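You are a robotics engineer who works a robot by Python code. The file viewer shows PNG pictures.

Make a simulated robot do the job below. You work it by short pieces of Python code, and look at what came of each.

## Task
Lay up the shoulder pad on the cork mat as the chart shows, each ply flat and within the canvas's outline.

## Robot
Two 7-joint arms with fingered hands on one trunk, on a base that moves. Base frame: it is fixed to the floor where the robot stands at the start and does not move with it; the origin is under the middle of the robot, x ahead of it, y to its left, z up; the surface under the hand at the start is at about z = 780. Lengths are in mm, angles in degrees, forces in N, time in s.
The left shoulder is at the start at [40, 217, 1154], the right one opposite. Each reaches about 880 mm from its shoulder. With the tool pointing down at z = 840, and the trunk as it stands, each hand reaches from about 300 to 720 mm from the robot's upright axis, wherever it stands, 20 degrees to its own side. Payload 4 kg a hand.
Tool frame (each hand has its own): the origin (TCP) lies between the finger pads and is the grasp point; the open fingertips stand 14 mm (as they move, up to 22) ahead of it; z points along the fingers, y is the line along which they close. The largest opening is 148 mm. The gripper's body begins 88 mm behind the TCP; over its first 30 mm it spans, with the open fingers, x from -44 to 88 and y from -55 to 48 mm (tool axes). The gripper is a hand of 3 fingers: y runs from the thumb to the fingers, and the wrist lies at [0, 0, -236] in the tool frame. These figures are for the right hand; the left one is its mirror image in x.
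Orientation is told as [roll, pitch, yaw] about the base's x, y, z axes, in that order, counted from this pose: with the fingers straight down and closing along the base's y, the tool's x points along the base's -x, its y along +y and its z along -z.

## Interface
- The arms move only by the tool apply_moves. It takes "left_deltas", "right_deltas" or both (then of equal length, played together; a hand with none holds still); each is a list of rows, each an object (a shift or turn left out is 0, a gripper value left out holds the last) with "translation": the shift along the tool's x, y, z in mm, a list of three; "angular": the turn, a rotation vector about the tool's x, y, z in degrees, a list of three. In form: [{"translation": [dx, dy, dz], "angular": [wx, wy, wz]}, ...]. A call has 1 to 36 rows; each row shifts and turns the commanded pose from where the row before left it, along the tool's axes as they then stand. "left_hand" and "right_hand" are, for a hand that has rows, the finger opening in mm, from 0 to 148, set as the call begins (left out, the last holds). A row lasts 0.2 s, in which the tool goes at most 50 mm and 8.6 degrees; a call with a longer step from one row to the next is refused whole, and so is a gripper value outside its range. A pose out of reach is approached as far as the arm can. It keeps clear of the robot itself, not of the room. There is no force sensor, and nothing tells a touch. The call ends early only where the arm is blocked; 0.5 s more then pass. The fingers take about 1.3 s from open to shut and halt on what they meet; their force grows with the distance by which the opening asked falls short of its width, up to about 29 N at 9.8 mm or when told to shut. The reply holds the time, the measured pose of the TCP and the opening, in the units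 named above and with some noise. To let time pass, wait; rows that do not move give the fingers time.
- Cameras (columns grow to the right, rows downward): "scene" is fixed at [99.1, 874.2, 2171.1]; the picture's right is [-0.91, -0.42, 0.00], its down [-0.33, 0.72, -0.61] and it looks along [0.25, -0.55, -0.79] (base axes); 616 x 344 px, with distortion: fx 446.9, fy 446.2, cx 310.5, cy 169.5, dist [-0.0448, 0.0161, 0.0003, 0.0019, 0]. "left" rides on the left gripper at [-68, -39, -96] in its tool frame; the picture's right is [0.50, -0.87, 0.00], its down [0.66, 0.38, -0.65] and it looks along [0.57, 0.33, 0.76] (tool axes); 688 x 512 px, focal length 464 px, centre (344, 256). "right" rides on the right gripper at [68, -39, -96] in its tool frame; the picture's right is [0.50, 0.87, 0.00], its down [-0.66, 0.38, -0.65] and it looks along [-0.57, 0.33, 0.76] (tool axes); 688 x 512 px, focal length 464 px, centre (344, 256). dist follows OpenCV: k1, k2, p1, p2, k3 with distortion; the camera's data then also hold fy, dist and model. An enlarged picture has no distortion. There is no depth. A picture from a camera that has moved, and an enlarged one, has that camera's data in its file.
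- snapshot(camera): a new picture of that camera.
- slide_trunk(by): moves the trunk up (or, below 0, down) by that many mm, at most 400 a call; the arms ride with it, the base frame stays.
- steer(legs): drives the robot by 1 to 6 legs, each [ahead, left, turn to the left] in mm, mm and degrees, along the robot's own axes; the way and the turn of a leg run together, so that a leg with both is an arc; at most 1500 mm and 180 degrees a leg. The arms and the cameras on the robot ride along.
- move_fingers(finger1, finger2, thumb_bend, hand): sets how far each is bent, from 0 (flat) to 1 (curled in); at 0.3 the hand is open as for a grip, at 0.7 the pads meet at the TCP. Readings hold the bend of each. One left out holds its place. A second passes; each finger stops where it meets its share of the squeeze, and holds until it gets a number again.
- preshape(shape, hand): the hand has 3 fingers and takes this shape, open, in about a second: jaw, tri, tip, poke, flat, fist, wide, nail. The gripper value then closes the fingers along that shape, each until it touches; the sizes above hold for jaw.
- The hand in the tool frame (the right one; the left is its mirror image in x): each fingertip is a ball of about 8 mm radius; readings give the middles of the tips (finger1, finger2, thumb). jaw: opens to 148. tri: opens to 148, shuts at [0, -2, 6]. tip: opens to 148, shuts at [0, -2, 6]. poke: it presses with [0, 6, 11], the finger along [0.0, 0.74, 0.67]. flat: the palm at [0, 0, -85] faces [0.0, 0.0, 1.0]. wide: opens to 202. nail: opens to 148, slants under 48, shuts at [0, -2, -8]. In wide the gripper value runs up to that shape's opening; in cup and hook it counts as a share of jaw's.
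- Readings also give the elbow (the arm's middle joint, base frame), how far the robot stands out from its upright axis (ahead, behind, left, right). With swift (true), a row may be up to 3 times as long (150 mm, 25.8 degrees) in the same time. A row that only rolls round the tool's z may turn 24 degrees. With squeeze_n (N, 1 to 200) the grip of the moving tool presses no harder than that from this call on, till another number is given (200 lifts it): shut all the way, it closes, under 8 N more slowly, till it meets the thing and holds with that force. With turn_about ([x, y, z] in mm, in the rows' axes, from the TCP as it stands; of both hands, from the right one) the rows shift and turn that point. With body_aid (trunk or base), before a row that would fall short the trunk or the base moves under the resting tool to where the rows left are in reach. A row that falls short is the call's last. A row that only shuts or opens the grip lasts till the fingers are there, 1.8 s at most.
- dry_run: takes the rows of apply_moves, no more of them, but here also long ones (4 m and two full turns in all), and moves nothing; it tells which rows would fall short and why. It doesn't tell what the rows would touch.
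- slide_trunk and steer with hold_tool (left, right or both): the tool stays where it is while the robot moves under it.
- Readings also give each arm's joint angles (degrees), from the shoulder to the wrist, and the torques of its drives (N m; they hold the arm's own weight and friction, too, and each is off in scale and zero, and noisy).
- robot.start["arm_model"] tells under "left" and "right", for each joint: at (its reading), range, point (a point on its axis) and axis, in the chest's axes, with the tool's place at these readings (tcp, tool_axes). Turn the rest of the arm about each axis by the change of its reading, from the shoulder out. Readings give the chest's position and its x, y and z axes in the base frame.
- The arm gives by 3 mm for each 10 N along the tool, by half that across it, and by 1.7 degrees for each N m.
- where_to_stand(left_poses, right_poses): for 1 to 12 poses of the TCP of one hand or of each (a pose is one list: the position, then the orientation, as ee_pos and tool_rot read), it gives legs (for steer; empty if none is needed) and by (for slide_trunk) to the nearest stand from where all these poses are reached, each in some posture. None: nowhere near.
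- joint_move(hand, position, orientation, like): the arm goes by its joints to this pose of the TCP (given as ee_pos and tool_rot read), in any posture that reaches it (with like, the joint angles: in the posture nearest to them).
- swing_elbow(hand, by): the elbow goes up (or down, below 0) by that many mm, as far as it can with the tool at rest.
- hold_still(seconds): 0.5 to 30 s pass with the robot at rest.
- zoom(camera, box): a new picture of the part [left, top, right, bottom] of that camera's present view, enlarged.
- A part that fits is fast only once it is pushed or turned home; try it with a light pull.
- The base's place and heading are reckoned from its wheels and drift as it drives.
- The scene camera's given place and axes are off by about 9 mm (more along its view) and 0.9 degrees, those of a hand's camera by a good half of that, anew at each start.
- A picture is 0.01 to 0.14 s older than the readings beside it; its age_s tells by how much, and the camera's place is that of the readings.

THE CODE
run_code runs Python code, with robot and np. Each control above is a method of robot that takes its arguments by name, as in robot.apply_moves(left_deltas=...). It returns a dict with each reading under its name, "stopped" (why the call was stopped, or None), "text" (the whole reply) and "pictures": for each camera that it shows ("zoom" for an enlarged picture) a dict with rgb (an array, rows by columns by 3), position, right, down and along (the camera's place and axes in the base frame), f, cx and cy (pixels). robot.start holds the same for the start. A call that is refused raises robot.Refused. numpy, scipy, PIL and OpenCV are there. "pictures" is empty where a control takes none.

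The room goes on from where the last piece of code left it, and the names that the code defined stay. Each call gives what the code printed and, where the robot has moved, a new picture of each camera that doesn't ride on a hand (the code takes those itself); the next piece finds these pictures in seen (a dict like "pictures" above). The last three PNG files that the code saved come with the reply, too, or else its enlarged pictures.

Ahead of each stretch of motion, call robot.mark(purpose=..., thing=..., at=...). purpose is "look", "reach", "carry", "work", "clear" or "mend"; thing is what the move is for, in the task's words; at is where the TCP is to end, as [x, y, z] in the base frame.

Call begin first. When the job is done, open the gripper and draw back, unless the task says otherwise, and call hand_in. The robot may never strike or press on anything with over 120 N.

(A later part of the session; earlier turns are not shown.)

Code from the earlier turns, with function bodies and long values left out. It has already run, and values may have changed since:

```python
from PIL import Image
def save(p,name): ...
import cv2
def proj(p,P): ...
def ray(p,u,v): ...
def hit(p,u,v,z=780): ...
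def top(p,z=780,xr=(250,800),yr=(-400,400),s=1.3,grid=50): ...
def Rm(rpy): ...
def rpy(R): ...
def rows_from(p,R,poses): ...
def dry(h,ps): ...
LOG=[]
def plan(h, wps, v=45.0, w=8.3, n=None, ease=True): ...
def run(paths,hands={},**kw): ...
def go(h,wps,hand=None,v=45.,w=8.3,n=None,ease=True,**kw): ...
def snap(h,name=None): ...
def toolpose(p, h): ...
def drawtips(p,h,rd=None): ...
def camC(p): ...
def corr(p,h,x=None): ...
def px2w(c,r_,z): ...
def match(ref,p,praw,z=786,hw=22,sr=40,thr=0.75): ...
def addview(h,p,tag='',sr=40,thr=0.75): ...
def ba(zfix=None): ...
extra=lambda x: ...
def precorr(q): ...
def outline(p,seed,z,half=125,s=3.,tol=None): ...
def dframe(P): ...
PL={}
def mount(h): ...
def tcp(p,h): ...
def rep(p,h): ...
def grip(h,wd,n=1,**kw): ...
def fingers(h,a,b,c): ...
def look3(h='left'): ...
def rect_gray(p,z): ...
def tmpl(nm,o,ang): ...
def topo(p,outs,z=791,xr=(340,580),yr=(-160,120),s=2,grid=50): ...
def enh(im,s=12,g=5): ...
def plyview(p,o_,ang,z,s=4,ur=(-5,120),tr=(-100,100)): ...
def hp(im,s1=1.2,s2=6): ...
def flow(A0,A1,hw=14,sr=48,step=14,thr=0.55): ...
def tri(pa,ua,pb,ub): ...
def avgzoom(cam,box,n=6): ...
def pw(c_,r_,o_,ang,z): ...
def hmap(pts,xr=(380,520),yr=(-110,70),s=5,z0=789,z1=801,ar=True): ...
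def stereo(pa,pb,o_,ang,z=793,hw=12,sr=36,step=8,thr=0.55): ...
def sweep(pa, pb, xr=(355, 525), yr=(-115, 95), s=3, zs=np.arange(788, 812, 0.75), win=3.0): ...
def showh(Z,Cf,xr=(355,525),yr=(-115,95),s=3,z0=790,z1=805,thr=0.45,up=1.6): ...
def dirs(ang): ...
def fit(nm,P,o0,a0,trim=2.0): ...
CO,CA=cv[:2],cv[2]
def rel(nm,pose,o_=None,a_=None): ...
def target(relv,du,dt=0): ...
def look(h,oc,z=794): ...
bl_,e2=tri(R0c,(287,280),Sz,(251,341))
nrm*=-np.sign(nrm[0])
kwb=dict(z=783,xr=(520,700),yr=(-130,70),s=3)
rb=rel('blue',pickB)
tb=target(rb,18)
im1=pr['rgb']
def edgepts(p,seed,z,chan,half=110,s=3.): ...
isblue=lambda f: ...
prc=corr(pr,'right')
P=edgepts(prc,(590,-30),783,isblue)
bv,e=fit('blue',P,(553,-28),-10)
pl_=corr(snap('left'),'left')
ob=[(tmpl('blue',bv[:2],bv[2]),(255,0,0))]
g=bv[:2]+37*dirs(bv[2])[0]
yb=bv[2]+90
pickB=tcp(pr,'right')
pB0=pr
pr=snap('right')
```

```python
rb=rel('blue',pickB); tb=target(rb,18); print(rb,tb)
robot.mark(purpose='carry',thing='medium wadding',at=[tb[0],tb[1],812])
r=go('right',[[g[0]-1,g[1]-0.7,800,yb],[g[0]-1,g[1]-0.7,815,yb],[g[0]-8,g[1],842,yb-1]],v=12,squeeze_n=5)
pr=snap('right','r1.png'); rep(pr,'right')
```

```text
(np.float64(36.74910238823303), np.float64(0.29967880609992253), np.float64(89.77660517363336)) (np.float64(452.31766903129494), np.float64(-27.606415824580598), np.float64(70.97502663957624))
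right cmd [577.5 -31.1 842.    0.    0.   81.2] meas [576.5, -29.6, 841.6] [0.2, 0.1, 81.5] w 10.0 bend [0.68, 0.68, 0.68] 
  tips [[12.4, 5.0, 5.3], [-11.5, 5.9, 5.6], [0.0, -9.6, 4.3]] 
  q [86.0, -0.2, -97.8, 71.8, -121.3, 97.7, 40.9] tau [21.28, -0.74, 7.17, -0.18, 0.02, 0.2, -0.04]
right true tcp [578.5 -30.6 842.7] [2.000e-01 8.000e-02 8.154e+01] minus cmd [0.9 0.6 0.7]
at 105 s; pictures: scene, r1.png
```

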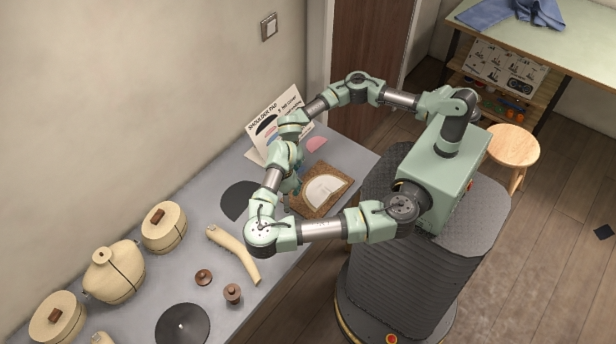

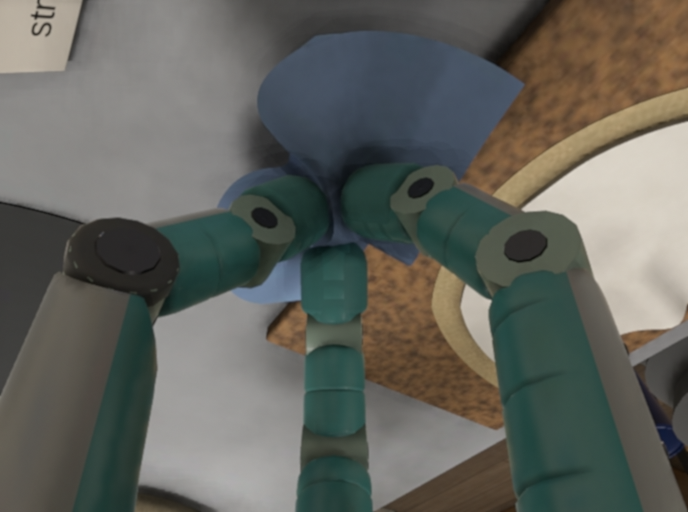

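```python
r=go('right',[[520,-29,858,76],[tb[0]+2,tb[1]-0.7,848,tb[2]]],v=35)
r=go('right',[[tb[0],tb[1]-0.7,828,tb[2]],[tb[0],tb[1]-0.7,811.3,tb[2]]],v=11)
pr=snap('right'); rep(pr,'right'); im1=pr['rgb']
fingers('right',0.59,0.59,0.59)
oc=[(tmpl('canvas',CO,CA),(255,0,0)),(tmpl('blue',CO+18*dirs(CA)[0],CA),(0,0,255))]
p,pr,b=look('right',oc,z=797)
Image.fromarray(np.hstack([im1,pr['rgb']])).save('r1.png')
```

```text
right cmd [454.3 -28.3 848.    0.    0.   71. ] meas [453.8, -27.4, 846.7] [-0.3, 0.1, 71.0] w 9.9 bend [0.68, 0.68, 0.68] 
  tips [[12.4, 5.0, 5.3], [-9.7, 7.0, 4.5], [0.0, -9.6, 4.3]] 
  q [84.5, 6.6, -96.4, 104.9, -129.5, 102.2, 75.9] tau [18.36, -0.48, 6.98, 0.27, 0.02, 0.26, -0.03]
right cmd [452.3 -28.3 811.3   0.    0.   71. ] meas [452.1, -27.7, 811.0] [0.0, 0.2, 71.2] w 9.9 bend [0.68, 0.68, 0.68] 
  tips [[12.4, 5.0, 5.3], [-9.7, 7.0, 4.5], [0.0, -9.6, 4.3]] 
  q [80.9, 6.6, -98.8, 103.5, -132.0, 99.6, 76.3] tau [16.96, -0.87, 6.59, -0.14, -0.12, 0.07, -0.14]
right true tcp [451.6 -27.5 811.5] [-0.1   0.16 71.21] minus cmd [-0.7  0.8  0.2]
13.8 [0.66, 0.66, 0.63] [[13.6, 8.5, 4.0], [-14.1, 9.9, 4.1], [0.2, -17.0, 4.1]] 109.5 [16.81, -1.09, 7.04, 0.31, -0.04, 0.02, 0.01]
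right true tcp [453.6 -27.3 811. ] [-0.11  0.1  71.08] minus cmd [ 1.3  1.  -0.3]
at 110 s; pictures: scene, b.png, r1.png
```

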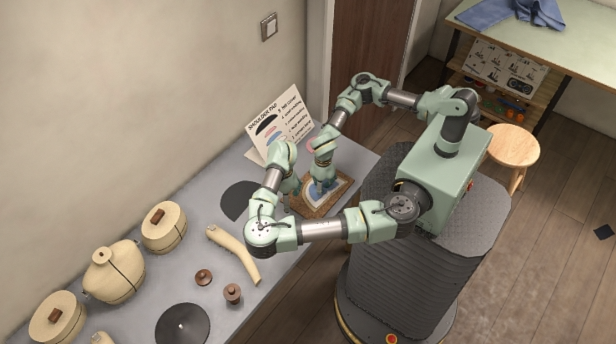

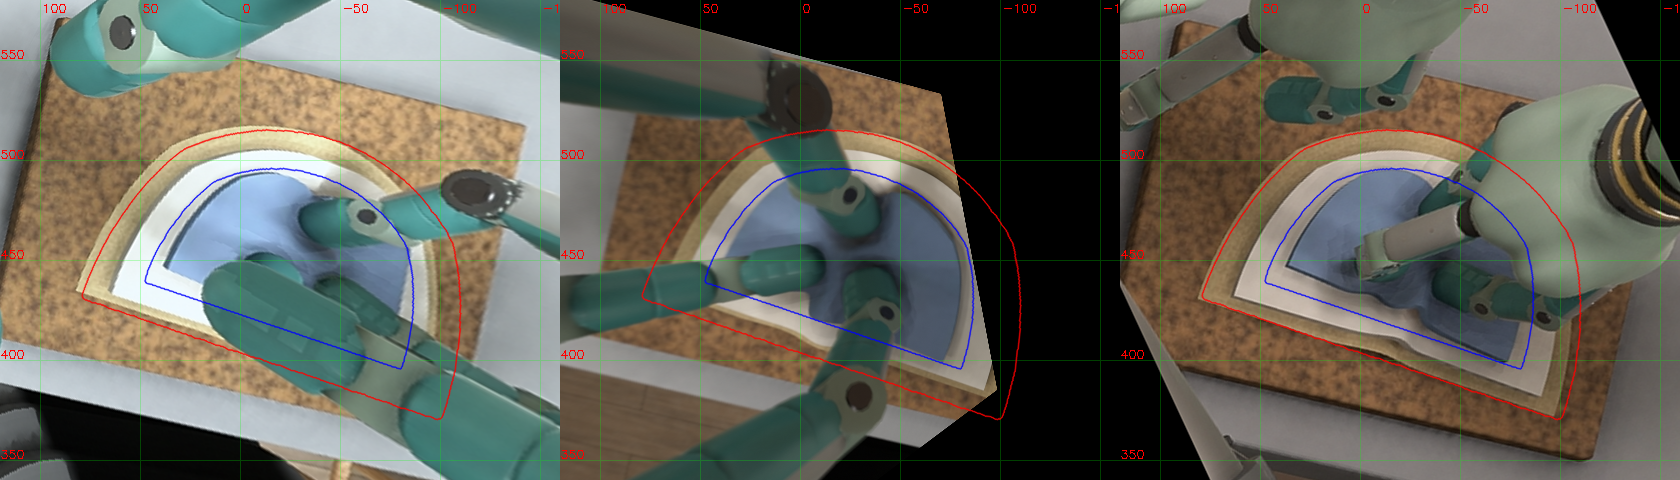

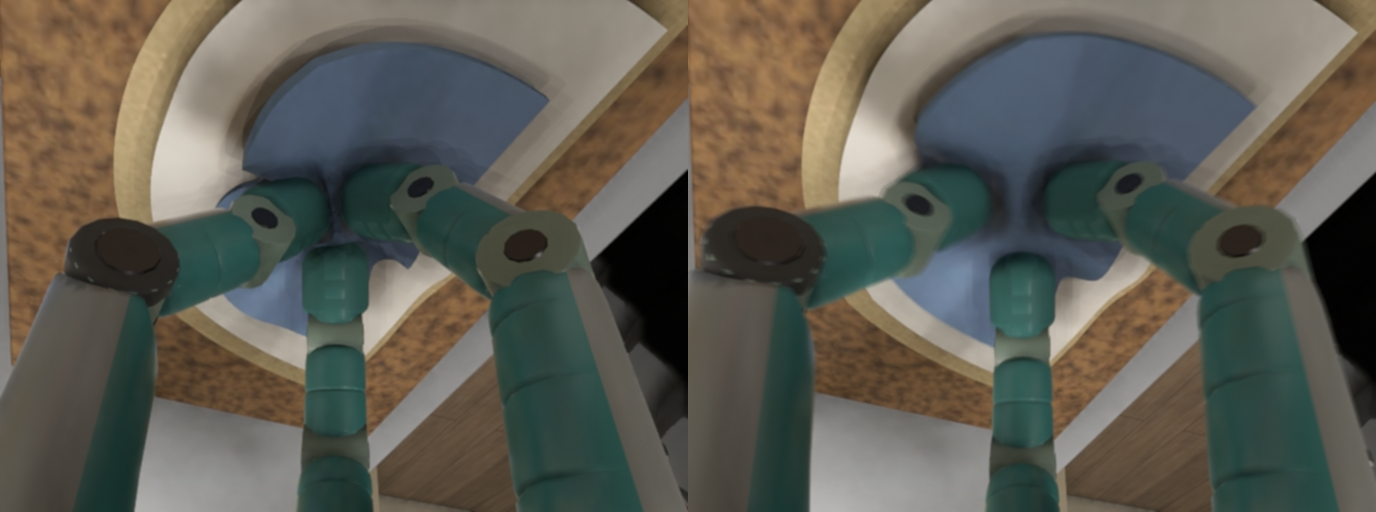

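```python
r=robot.hold_still(seconds=1.0); LOG.append(r); print(r['right_bend'],r['right_fingertips'],r['right_joint torques'])
p,pr,b=look('right',oc,z=797)
```

```text
[0.63, 0.62, 0.6] [[19.0, 10.9, 4.9], [-19.5, 10.7, 5.1], [-0.1, -26.3, 6.7]] [17.56, -0.68, 7.15, 0.0, -0.11, 0.18, -0.03]
right true tcp [453.6 -27.1 811.4] [-1.400e-01  7.000e-02  7.109e+01] minus cmd [1.2 1.2 0.1]
at 111 s; pictures: scene, r1.png, b.png
```

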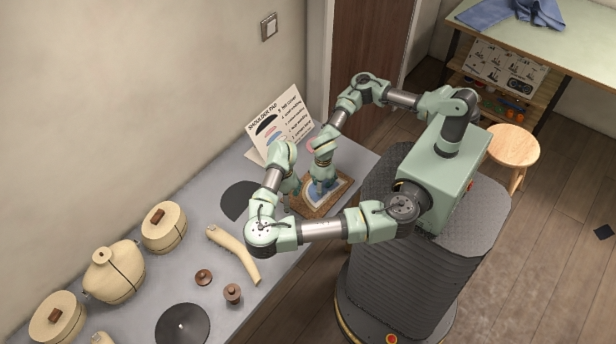

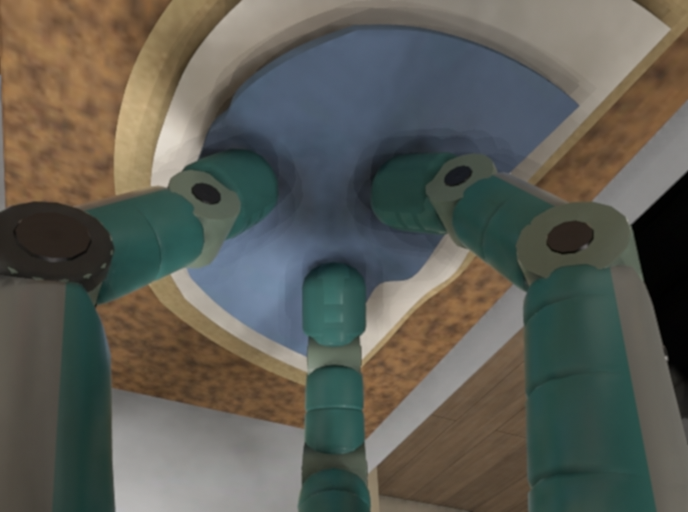

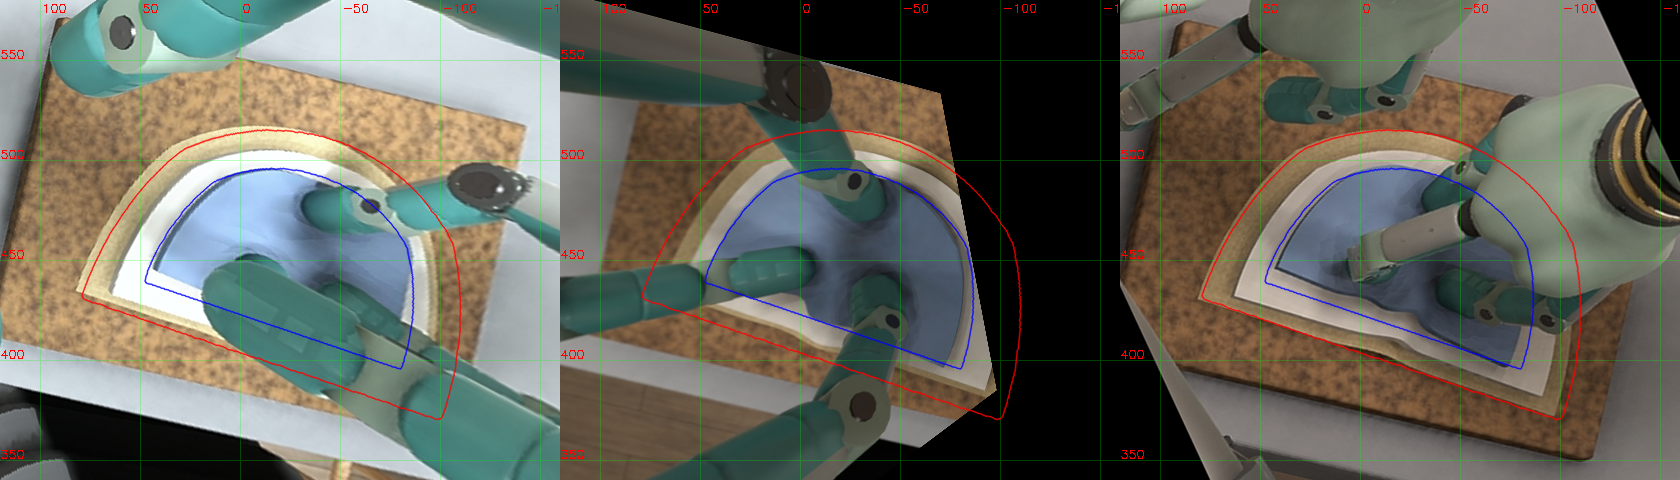

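```python
robot.mark(purpose='work',thing='medium wadding',at=[tb[0],tb[1],811])
r=go('right',[[tb[0],tb[1]-0.7,810.8,tb[2]]],squeeze_n=200)
fingers('right',0.57,0.57,0.585)
p,pr,b=look('right',oc,z=797)
```

```text
right cmd [452.3 -28.3 810.8   0.    0.   71. ] meas [452.5, -28.2, 811.3] [-0.1, 0.2, 71.2] w 29.8 bend [0.6, 0.6, 0.6] 
  tips [[23.3, 12.7, 5.4], [-22.2, 12.6, 5.3], [-0.1, -26.3, 6.7]] 
  q [80.9, 6.6, -98.8, 103.5, -132.1, 99.6, 76.4] tau [17.42, -0.47, 6.74, -0.01, 0.01, 0.08, -0.05]
36.4 [0.57, 0.58, 0.58] [[27.9, 15.2, 4.7], [-26.5, 15.2, 4.4], [-0.1, -27.9, 5.8]] 112.2 [17.24, -0.84, 6.36, 0.42, -0.02, 0.16, -0.1]
right true tcp [453.3 -27.2 811.1] [-1.300e-01  5.000e-02  7.109e+01] minus cmd [0.9 1.1 0.3]
at 112 s; pictures: scene, r1.png, b.png
```

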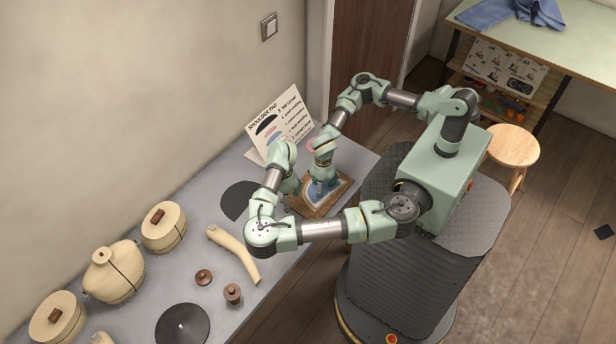

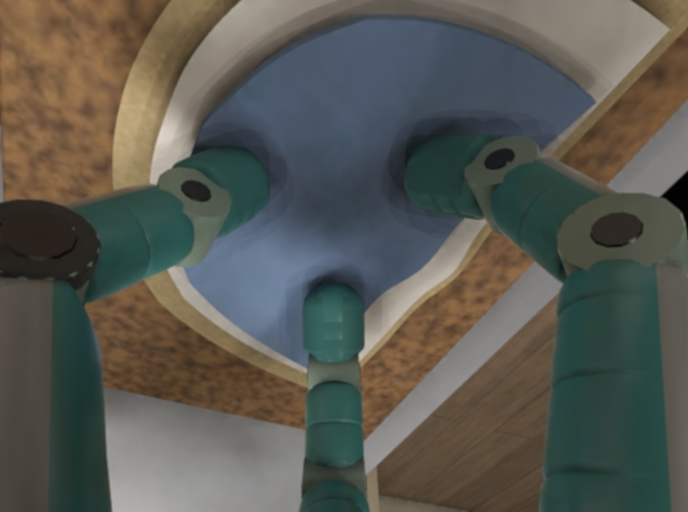

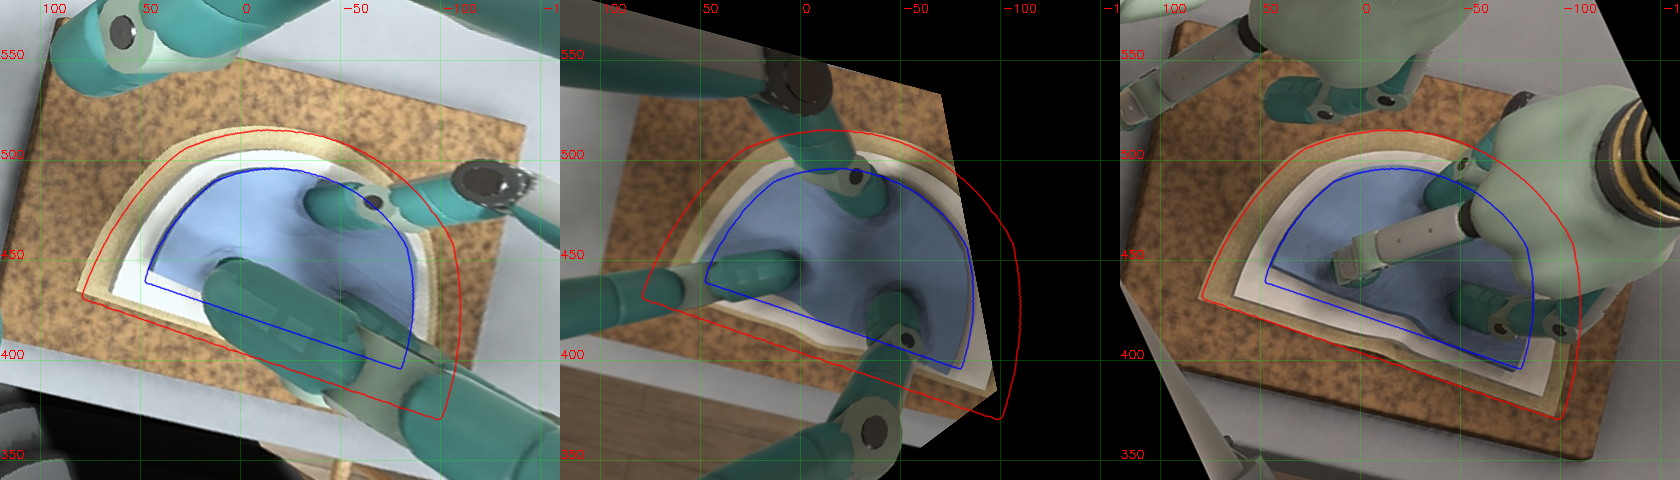

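```python
Pk=PL['pink']; g=Pk['o']+26*dirs(Pk['ang'])[0]; yp=Pk['ang']+90; print(g)
Rg=Rm([0,0,yp])
for nm,t in (('thumb knuckle',[0,-74,-35]),('cam',[90,-52,-85])): print(nm,(np.r_[g,796]+Rg@np.array(t)-bl_)@nrm)
robot.mark(purpose='reach',thing='small wadding',at=[g[0],g[1],797])
r=go('right',[[tb[0],tb[1]-0.7,832,tb[2]],[505,-130,855,yp],[g[0]-1,g[1],828,yp]],v=35)
p,pr,b=look('right',oc,z=797)
zs_=avgzoom('scene',[298,168,352,212],6); Image.fromarray(cv2.resize(zs_['rgb'],None,fx=2,fy=2,interpolation=cv2.INTER_CUBIC)).save('a.png')
```

```text
[ 570.54632944 -232.94615982]
thumb knuckle 9.32842041317708
cam 63.02495393440653
right cmd [ 569.5 -232.9  828.     0.     0.    71.2] meas [568.6, -232.9, 829.5] [0.0, 0.1, 71.2] w 39.5 bend [0.56, 0.56, 0.58] 
  tips [[28.9, 17.2, 5.0], [-29.1, 17.2, 6.3], [0.7, -30.1, 6.3]] 
  q [86.3, 26.5, -99.8, 85.7, -120.9, 93.6, 40.3] tau [20.79, -0.31, 7.48, -0.22, -0.16, 0.06, -0.03]
right true tcp [ 569.6 -234.6  829.3] [-0.08  0.12 71.1 ] minus cmd [ 0.1 -1.7  1.3]
at 115 s; pictures: scene, r1.png, b.png, a.png
```

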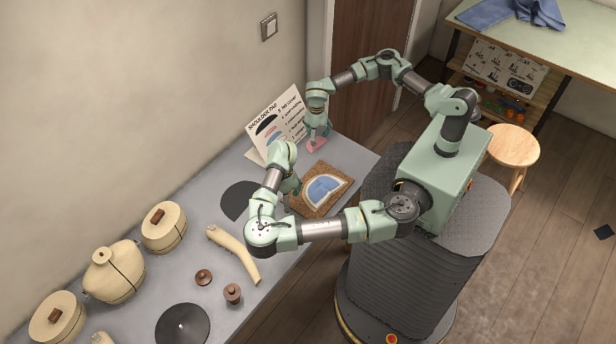

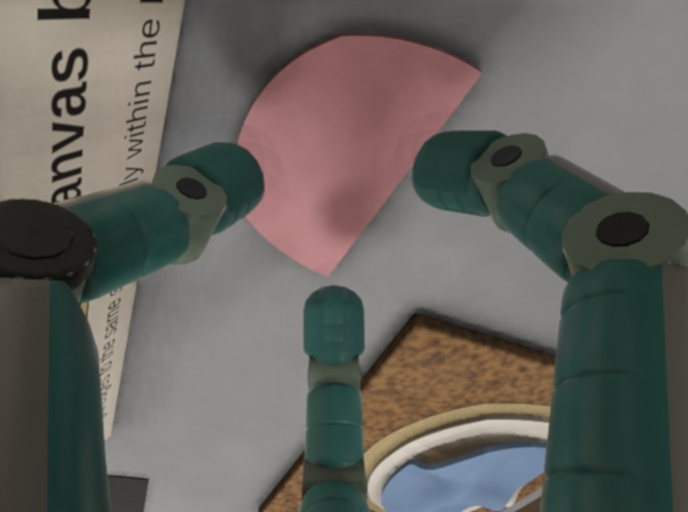

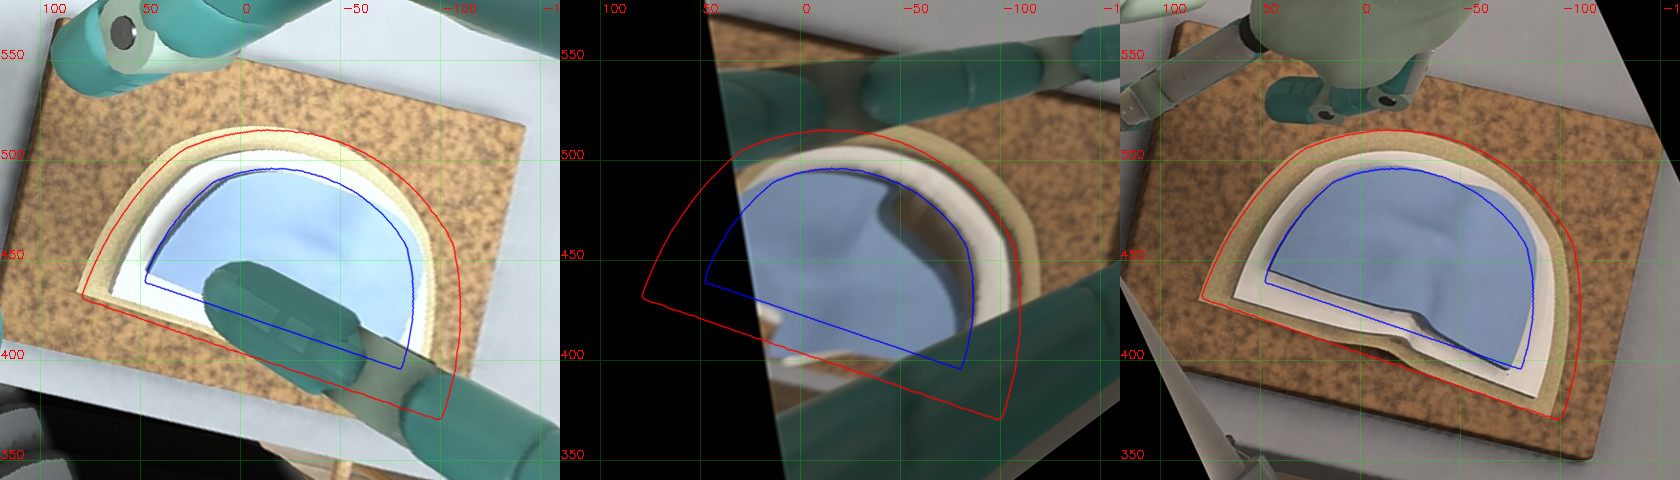

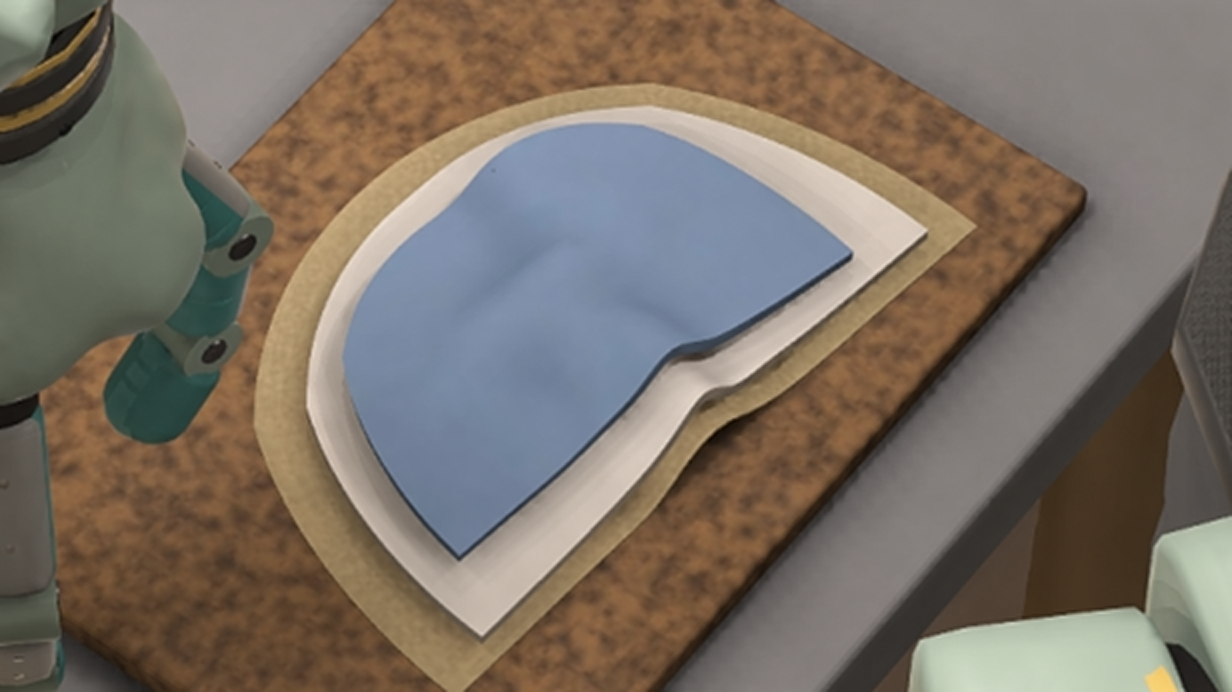

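```python
za=avgzoom('right',[350,385,570,512],5); Image.fromarray(cv2.resize(za['rgb'][::-1,::-1],None,fx=1.5,fy=1.5,interpolation=cv2.INTER_CUBIC)).save('a.png')
zb=avgzoom('left',[240,215,480,400],5); Image.fromarray(cv2.resize(zb['rgb'][::-1,::-1],None,fx=1.5,fy=1.5,interpolation=cv2.INTER_CUBIC)).save('b.png')
```

```text
at 115 s; pictures: a.png, b.png
```

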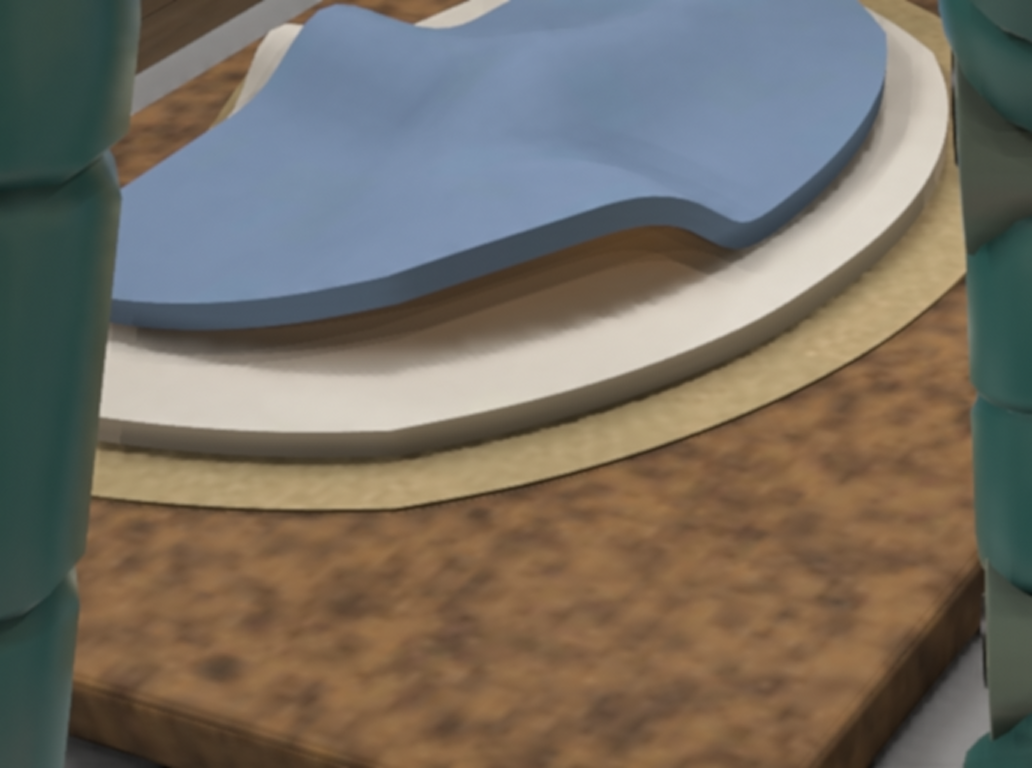

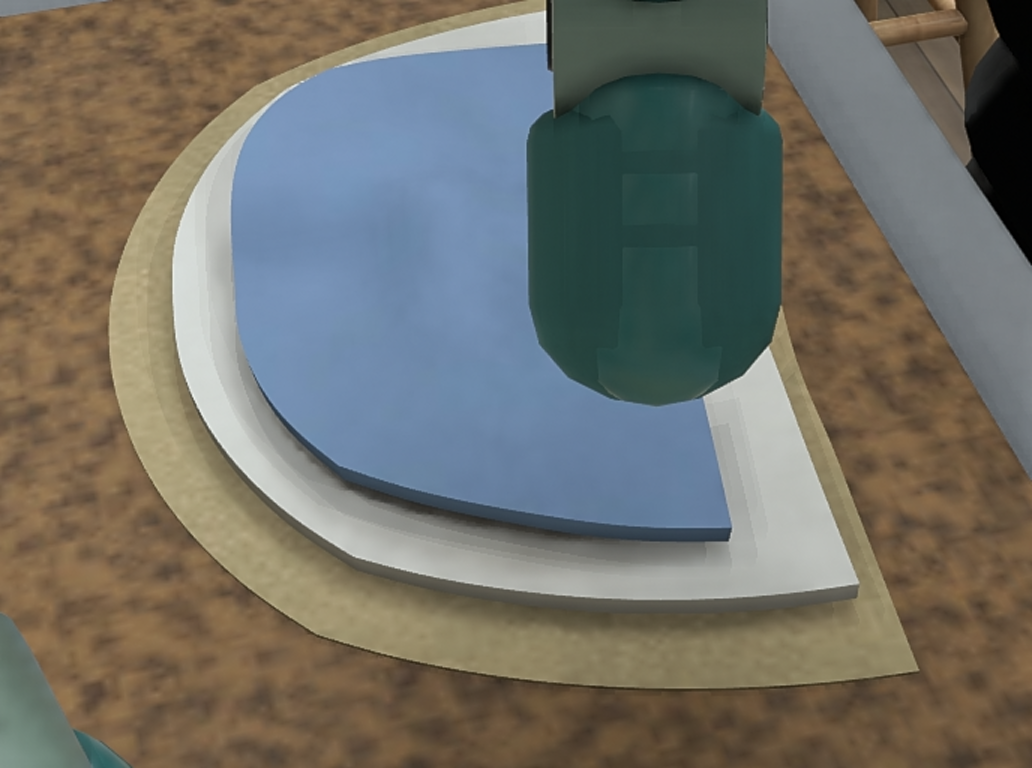

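```python
ispink=lambda f:(f[...,0]>f[...,1]*1.25)&(f[...,2]>f[...,1]*0.92)
P=edgepts(corr(pr,'right'),(570,-233),783.5,ispink,half=70); pv,e=fit('pink',P,Pk['o'],Pk['ang']); print(pv,e)
PL['pink']['o']=pv[:2].copy(); PL['pink']['ang']=pv[2]; g=pv[:2]+26*dirs(pv[2])[0]; yp=pv[2]+90
r=go('right',[[g[0]-0.5,g[1]+1,806,yp]],n=4,hand=30)
r=go('right',[[g[0]-0.5,g[1]+1,792,yp]],v=8)
pr=snap('right'); rep(pr,'right'); pickP=tcp(pr,'right'); pP0=pr
fingers('right',0.675,0.675,0.675)
pr=snap('right'); rep(pr,'right')
Image.fromarray(np.hstack([pP0['rgb'],pr['rgb']])).save('r1.png')
```

```text
[ 544.70434509 -226.47138406  -18.99001312] [0.1446792  0.28966167 0.38935254]
right cmd [ 568.8 -233.9  806.     0.     0.    71. ] meas [569.4, -233.8, 805.8] [-0.1, 0.2, 71.2] w 30.6 bend [0.62, 0.63, 0.62] 
  tips [[19.0, 10.3, 6.3], [-19.3, 12.2, 4.5], [-0.6, -24.0, 5.5]] 
  q [83.8, 26.1, -100.1, 84.4, -122.0, 91.5, 40.9] tau [19.62, -0.81, 7.44, -0.31, 0.0, 0.06, -0.05]
right cmd [ 568.8 -233.9  792.     0.     0.    71. ] meas [569.7, -232.8, 795.8] [-0.4, 0.1, 71.1] w 31.2 bend [0.62, 0.62, 0.61] 
  tips [[20.5, 11.0, 5.0], [-20.0, 10.4, 6.1], [-0.6, -24.0, 5.5]] 
  q [82.7, 25.8, -100.1, 83.6, -122.4, 90.5, 41.0] tau [15.67, 0.13, 4.68, -1.23, -0.22, -0.12, -0.07]
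right true tcp [ 569.  -232.4  797.5] [-3.200e-01  4.000e-02  7.106e+01] minus cmd [0.2 1.5 5.5]
11.3 [0.66, 0.67, 0.66] [[13.1, 8.8, 6.1], [-12.6, 6.3, 5.8], [-0.2, -15.8, 5.6]] 117.9 [15.13, 0.01, 3.91, -0.32, -0.05, 0.09, -0.03]
right true tcp [ 570.6 -232.1  796.1] [-4.100e-01 -3.000e-02  7.107e+01] minus cmd [1.8 1.9 4.1]
at 118 s; pictures: scene, r1.png
```

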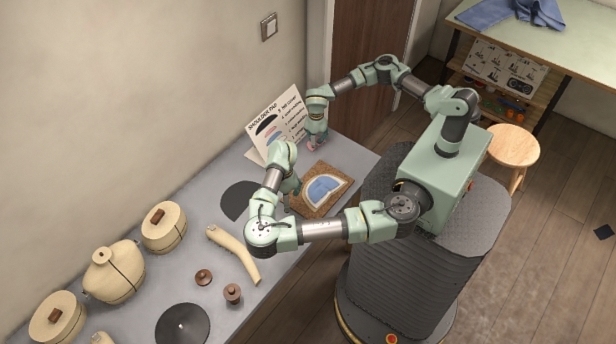

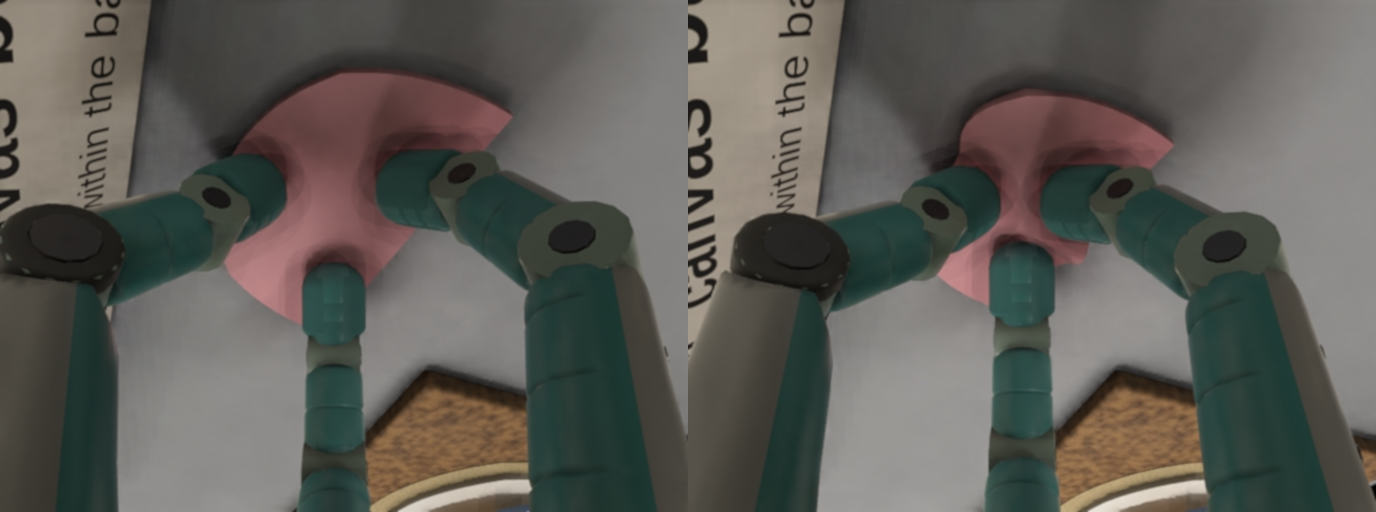

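```python
rp_=rel('pink',pickP); tp=target(rp_,29); print(rp_,tp)
robot.mark(purpose='carry',thing='small wadding',at=[tp[0],tp[1],815])
r=go('right',[[g[0]-0.5,g[1]+1,800,yp],[g[0]-1,g[1]+1,814,yp],[g[0]-6,g[1]+8,832,yp]],v=12)
pr=snap('right','r1.png'); rep(pr,'right')
```

```text
(np.float64(24.91568809284772), np.float64(2.2898852051794316), np.float64(90.05450029622597)) (np.float64(452.17015255979095), np.float64(-25.45380350711035), np.float64(71.25292176216885))
right cmd [ 563.3 -226.9  832.     0.     0.    71. ] meas [563.0, -227.1, 830.4] [-0.2, 0.1, 71.2] w 9.4 bend [0.67, 0.67, 0.66] 
  tips [[11.8, 6.4, 6.3], [-12.6, 6.3, 5.8], [0.0, -13.5, 5.7]] 
  q [86.3, 26.5, -99.7, 87.7, -121.4, 93.8, 42.3] tau [20.48, 0.17, 7.44, 0.06, -0.03, 0.29, -0.02]
right true tcp [ 564.5 -225.5  831.2] [-0.11  0.09 71.21] minus cmd [ 1.3  1.4 -0.8]
at 119 s; pictures: scene, r1.png
```

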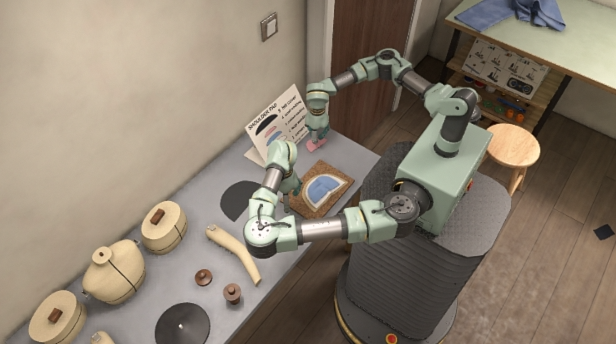

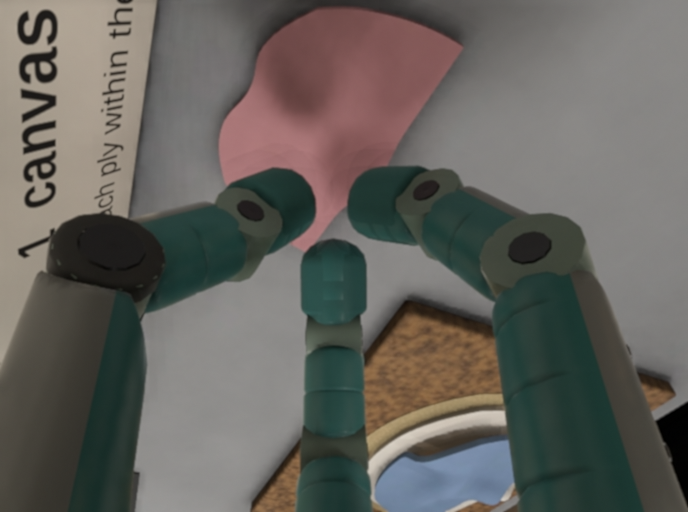

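```python
za=avgzoom('right',[200,0,480,260],4); zs_=avgzoom('scene',[298,130,338,160],4)
Image.fromarray(za['rgb']).save('a.png'); Image.fromarray(zs_['rgb']).save('c.png')
P=edgepts(corr(pr,'right'),(570,-233),784,ispink,half=70); pv2,e=fit('pink',P,pv[:2],pv[2]); print(pv2,e)
op=[(tmpl('pink',pv2[:2],pv2[2]),(0,0,255))]; kwp=dict(z=784,xr=(510,630),yr=(-300,-160),s=4)
Image.fromarray(np.hstack([topo(za,op,**kwp),topo(zs_,op,**kwp)])).save('b.png')
```

```text
[ 545.47586231 -223.31971054  -16.39944659] [0.44149589 2.73229461 6.64591849]
at 119 s; pictures: a.png, c.png, b.png
```

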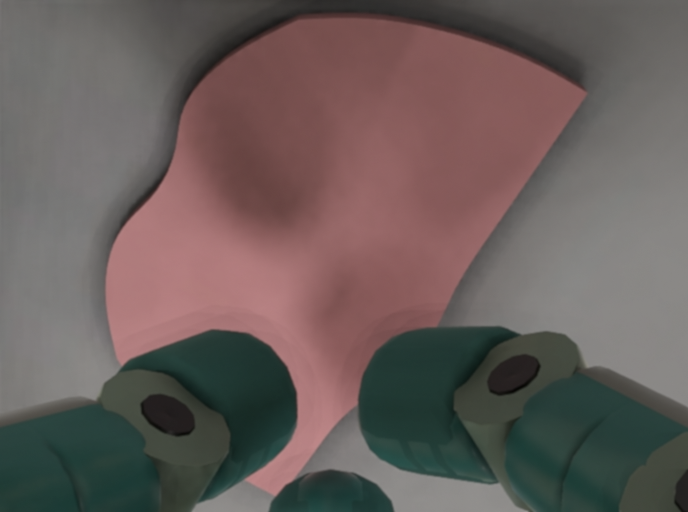

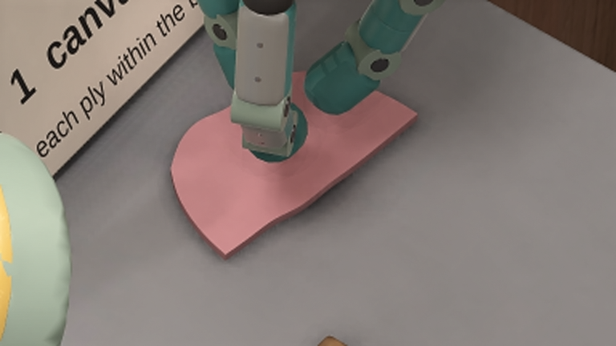

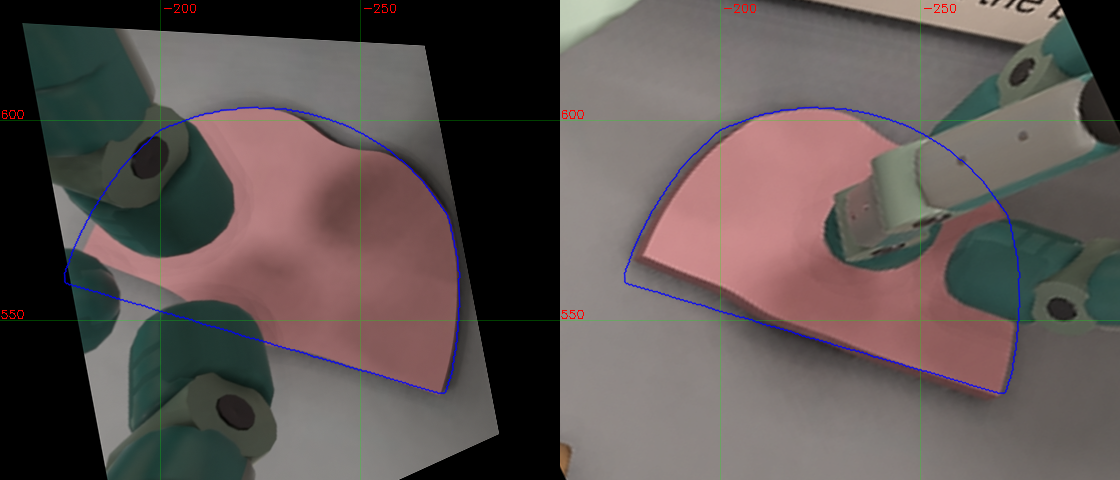

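```python
robot.mark(purpose='mend',thing='small wadding',at=[567.5,-232,797])
g=np.array([567.8,-232.0]); yp=70
r=go('right',[[g[0]-0.8,g[1]-1,810,yp],[g[0]-0.8,g[1]-1,792,yp]],v=9,hand=28)
pr=snap('right'); rep(pr,'right'); pickP=tcp(pr,'right'); pP0=pr
r=grip('right',0,n=5,squeeze_n=12)
pr=snap('right'); rep(pr,'right')
Image.fromarray(np.hstack([pP0['rgb'],pr['rgb']])).save('r1.png')
```

```text
right cmd [ 567. -233.  792.    0.    0.   70.] meas [568.0, -230.4, 796.4] [-0.1, 0.2, 70.2] w 29.0 bend [0.63, 0.63, 0.62] 
  tips [[19.7, 11.6, 6.6], [-17.6, 10.8, 5.1], [0.0, -21.6, 5.6]] 
  q [82.6, 25.8, -100.1, 84.0, -122.5, 90.7, 42.2] tau [15.23, -0.69, 4.12, -0.74, -0.31, -0.27, -0.06]
right true tcp [ 567.9 -231.   797.3] [-6.000e-02  8.000e-02  7.021e+01] minus cmd [0.9 2.  5.3]
right cmd [ 567. -233.  792.    0.    0.   70.] meas [567.5, -231.9, 796.4] [-0.1, 0.2, 70.2] w 10.8 bend [0.7, 0.69, 0.66] 
  tips [[7.7, 3.2, 5.0], [-10.1, 5.0, 5.1], [0.5, -14.4, 4.4]] 
  q [82.6, 25.7, -100.1, 83.9, -122.5, 90.7, 42.2] tau [15.4, -0.19, 3.7, 0.1, -0.23, -0.02, 0.04]
right true tcp [ 568.4 -230.6  795.3] [-1.200e-01  5.000e-02  7.023e+01] minus cmd [1.4 2.4 3.3]
at 123 s; pictures: scene, r1.png
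```

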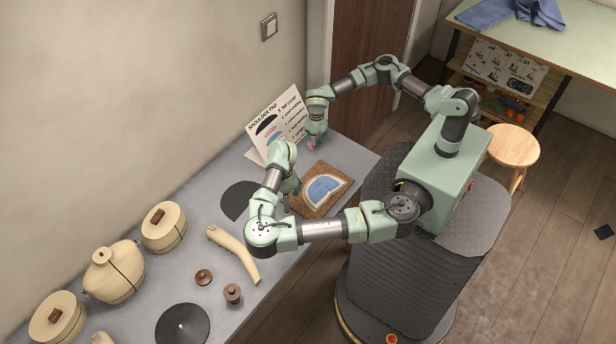

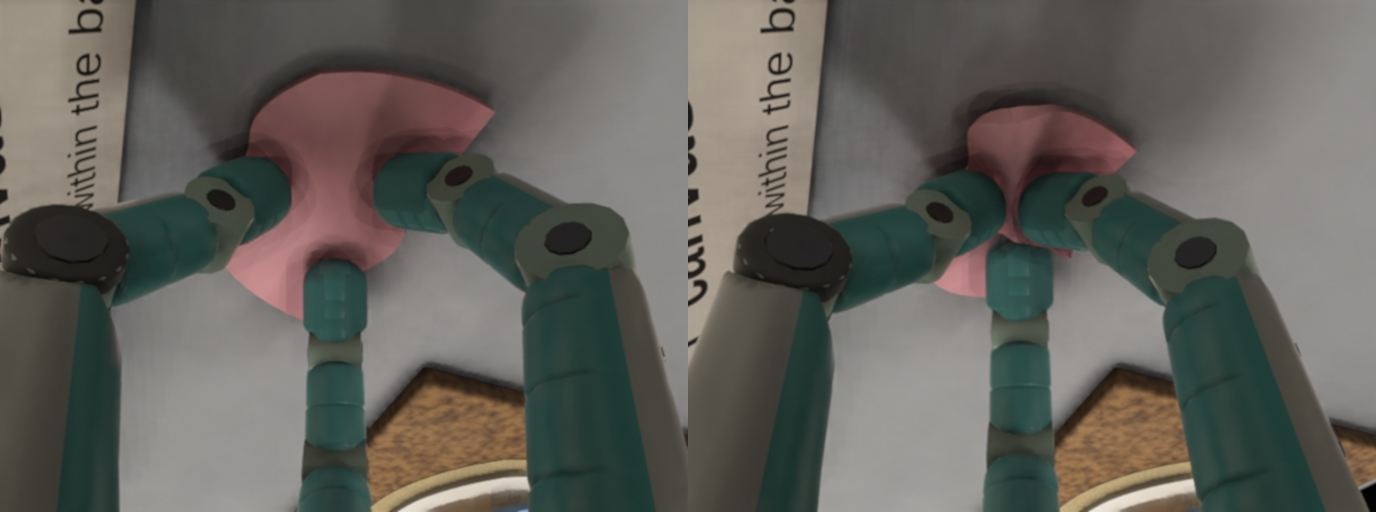

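```python
rp_=rel('pink',pickP,np.array([547.0,-225.0]),-20); tp=target(rp_,29); print(rp_,tp)
robot.mark(purpose='carry',thing='small wadding',at=[tp[0],tp[1],815])
r=go('right',[[g[0]-0.8,g[1]-1,800,yp],[g[0]-1,g[1]-1,814,yp],[g[0]-8,g[1]+10,835,yp]],v=12,squeeze_n=6)
pr=snap('right','r1.png'); rep(pr,'right')
```

```text
(np.float64(21.712944851840877), np.float64(1.4911663722437536), np.float64(90.20630735013509)) (np.float64(448.88088596634276), np.float64(-25.177685200713732), np.float64(71.40472881607798))
right cmd [ 559.8 -222.   835.     0.     0.    70. ] meas [561.0, -220.0, 835.3] [0.0, 0.3, 70.2] w 9.0 bend [0.7, 0.69, 0.66] 
  tips [[7.9, 3.1, 4.9], [-8.8, 4.3, 5.1], [-0.3, -12.3, 5.0]] 
  q [86.7, 26.1, -99.6, 88.2, -121.4, 94.5, 43.9] tau [20.9, -0.07, 6.89, 0.24, 0.03, 0.17, -0.07]
right true tcp [ 561.3 -221.   833.9] [3.000e-02 2.000e-01 7.022e+01] minus cmd [ 1.5  1.  -1.1]
at 124 s; pictures: scene, r1.png
```

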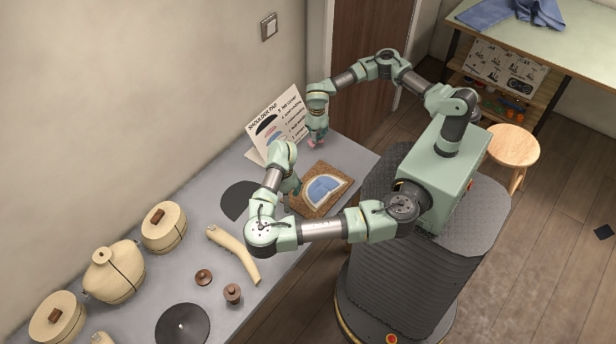

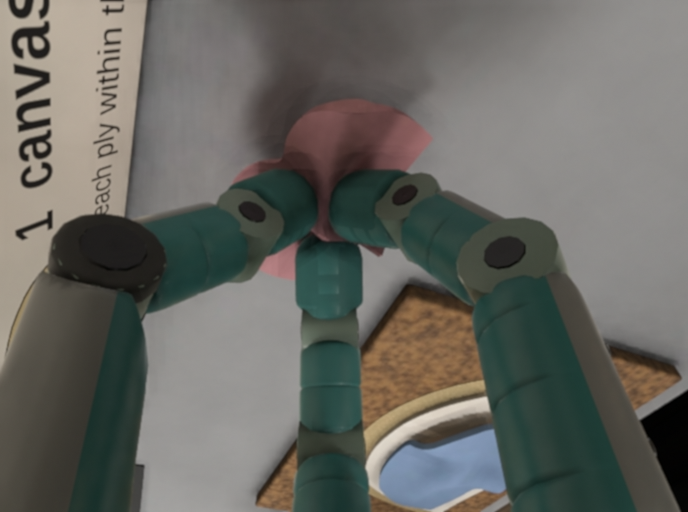

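```python
tp=(451.0,-26.5,71.4)
r=go('right',[[505,-125,862,71],[tp[0]+1,tp[1]-3,850,tp[2]]],v=38)
r=go('right',[[tp[0],tp[1]-0.7,830,tp[2]],[tp[0],tp[1]-0.7,813.3,tp[2]]],v=11,squeeze_n=14)
pr=snap('right'); rep(pr,'right'); im1=pr['rgb']
fingers('right',0.595,0.595,0.6)
oc=[(tmpl('canvas',CO,CA),(255,0,0)),(tmpl('pink',CO+29*dirs(CA)[0],CA),(0,0,255))]
p,pr,b=look('right',oc,z=800)
Image.fromarray(np.hstack([im1,pr['rgb']])).save('r1.png')
```

```text
right cmd [452.  -29.5 850.    0.    0.   71.4] meas [450.7, -28.0, 849.3] [0.3, 0.1, 71.2] w 8.9 bend [0.7, 0.69, 0.66] 
  tips [[7.9, 3.1, 4.9], [-10.1, 4.1, 5.0], [-0.3, -12.3, 5.0]] 
  q [83.6, 7.2, -95.9, 105.2, -130.0, 102.7, 75.2] tau [17.75, -0.24, 7.71, 0.71, -0.02, 0.11, -0.06]
right cmd [451.  -27.2 813.3   0.    0.   71.4] meas [452.2, -25.2, 813.6] [0.3, 0.1, 71.2] w 8.9 bend [0.7, 0.7, 0.67] 
  tips [[7.8, 3.0, 4.9], [-8.8, 3.0, 4.8], [-0.3, -12.3, 5.0]] 
  q [79.9, 6.4, -98.2, 102.9, -132.7, 100.0, 75.7] tau [17.45, -1.38, 6.23, 0.35, -0.18, -0.14, 0.01]
right true tcp [452.9 -24.9 815.4] [ 0.23 -0.11 71.22] minus cmd [1.9 2.3 2.1]
24.0 [0.63, 0.62, 0.6] [[17.5, 10.2, 5.5], [-19.4, 10.7, 4.9], [-0.8, -24.4, 5.0]] 128.8 [17.21, -0.02, 6.56, 0.32, -0.01, 0.14, -0.08]
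right true tcp [453.1 -24.8 815.2] [ 0.2  -0.16 71.22] minus cmd [2.1 2.4 1.9]
at 129 s; pictures: scene, b.png, r1.png
```

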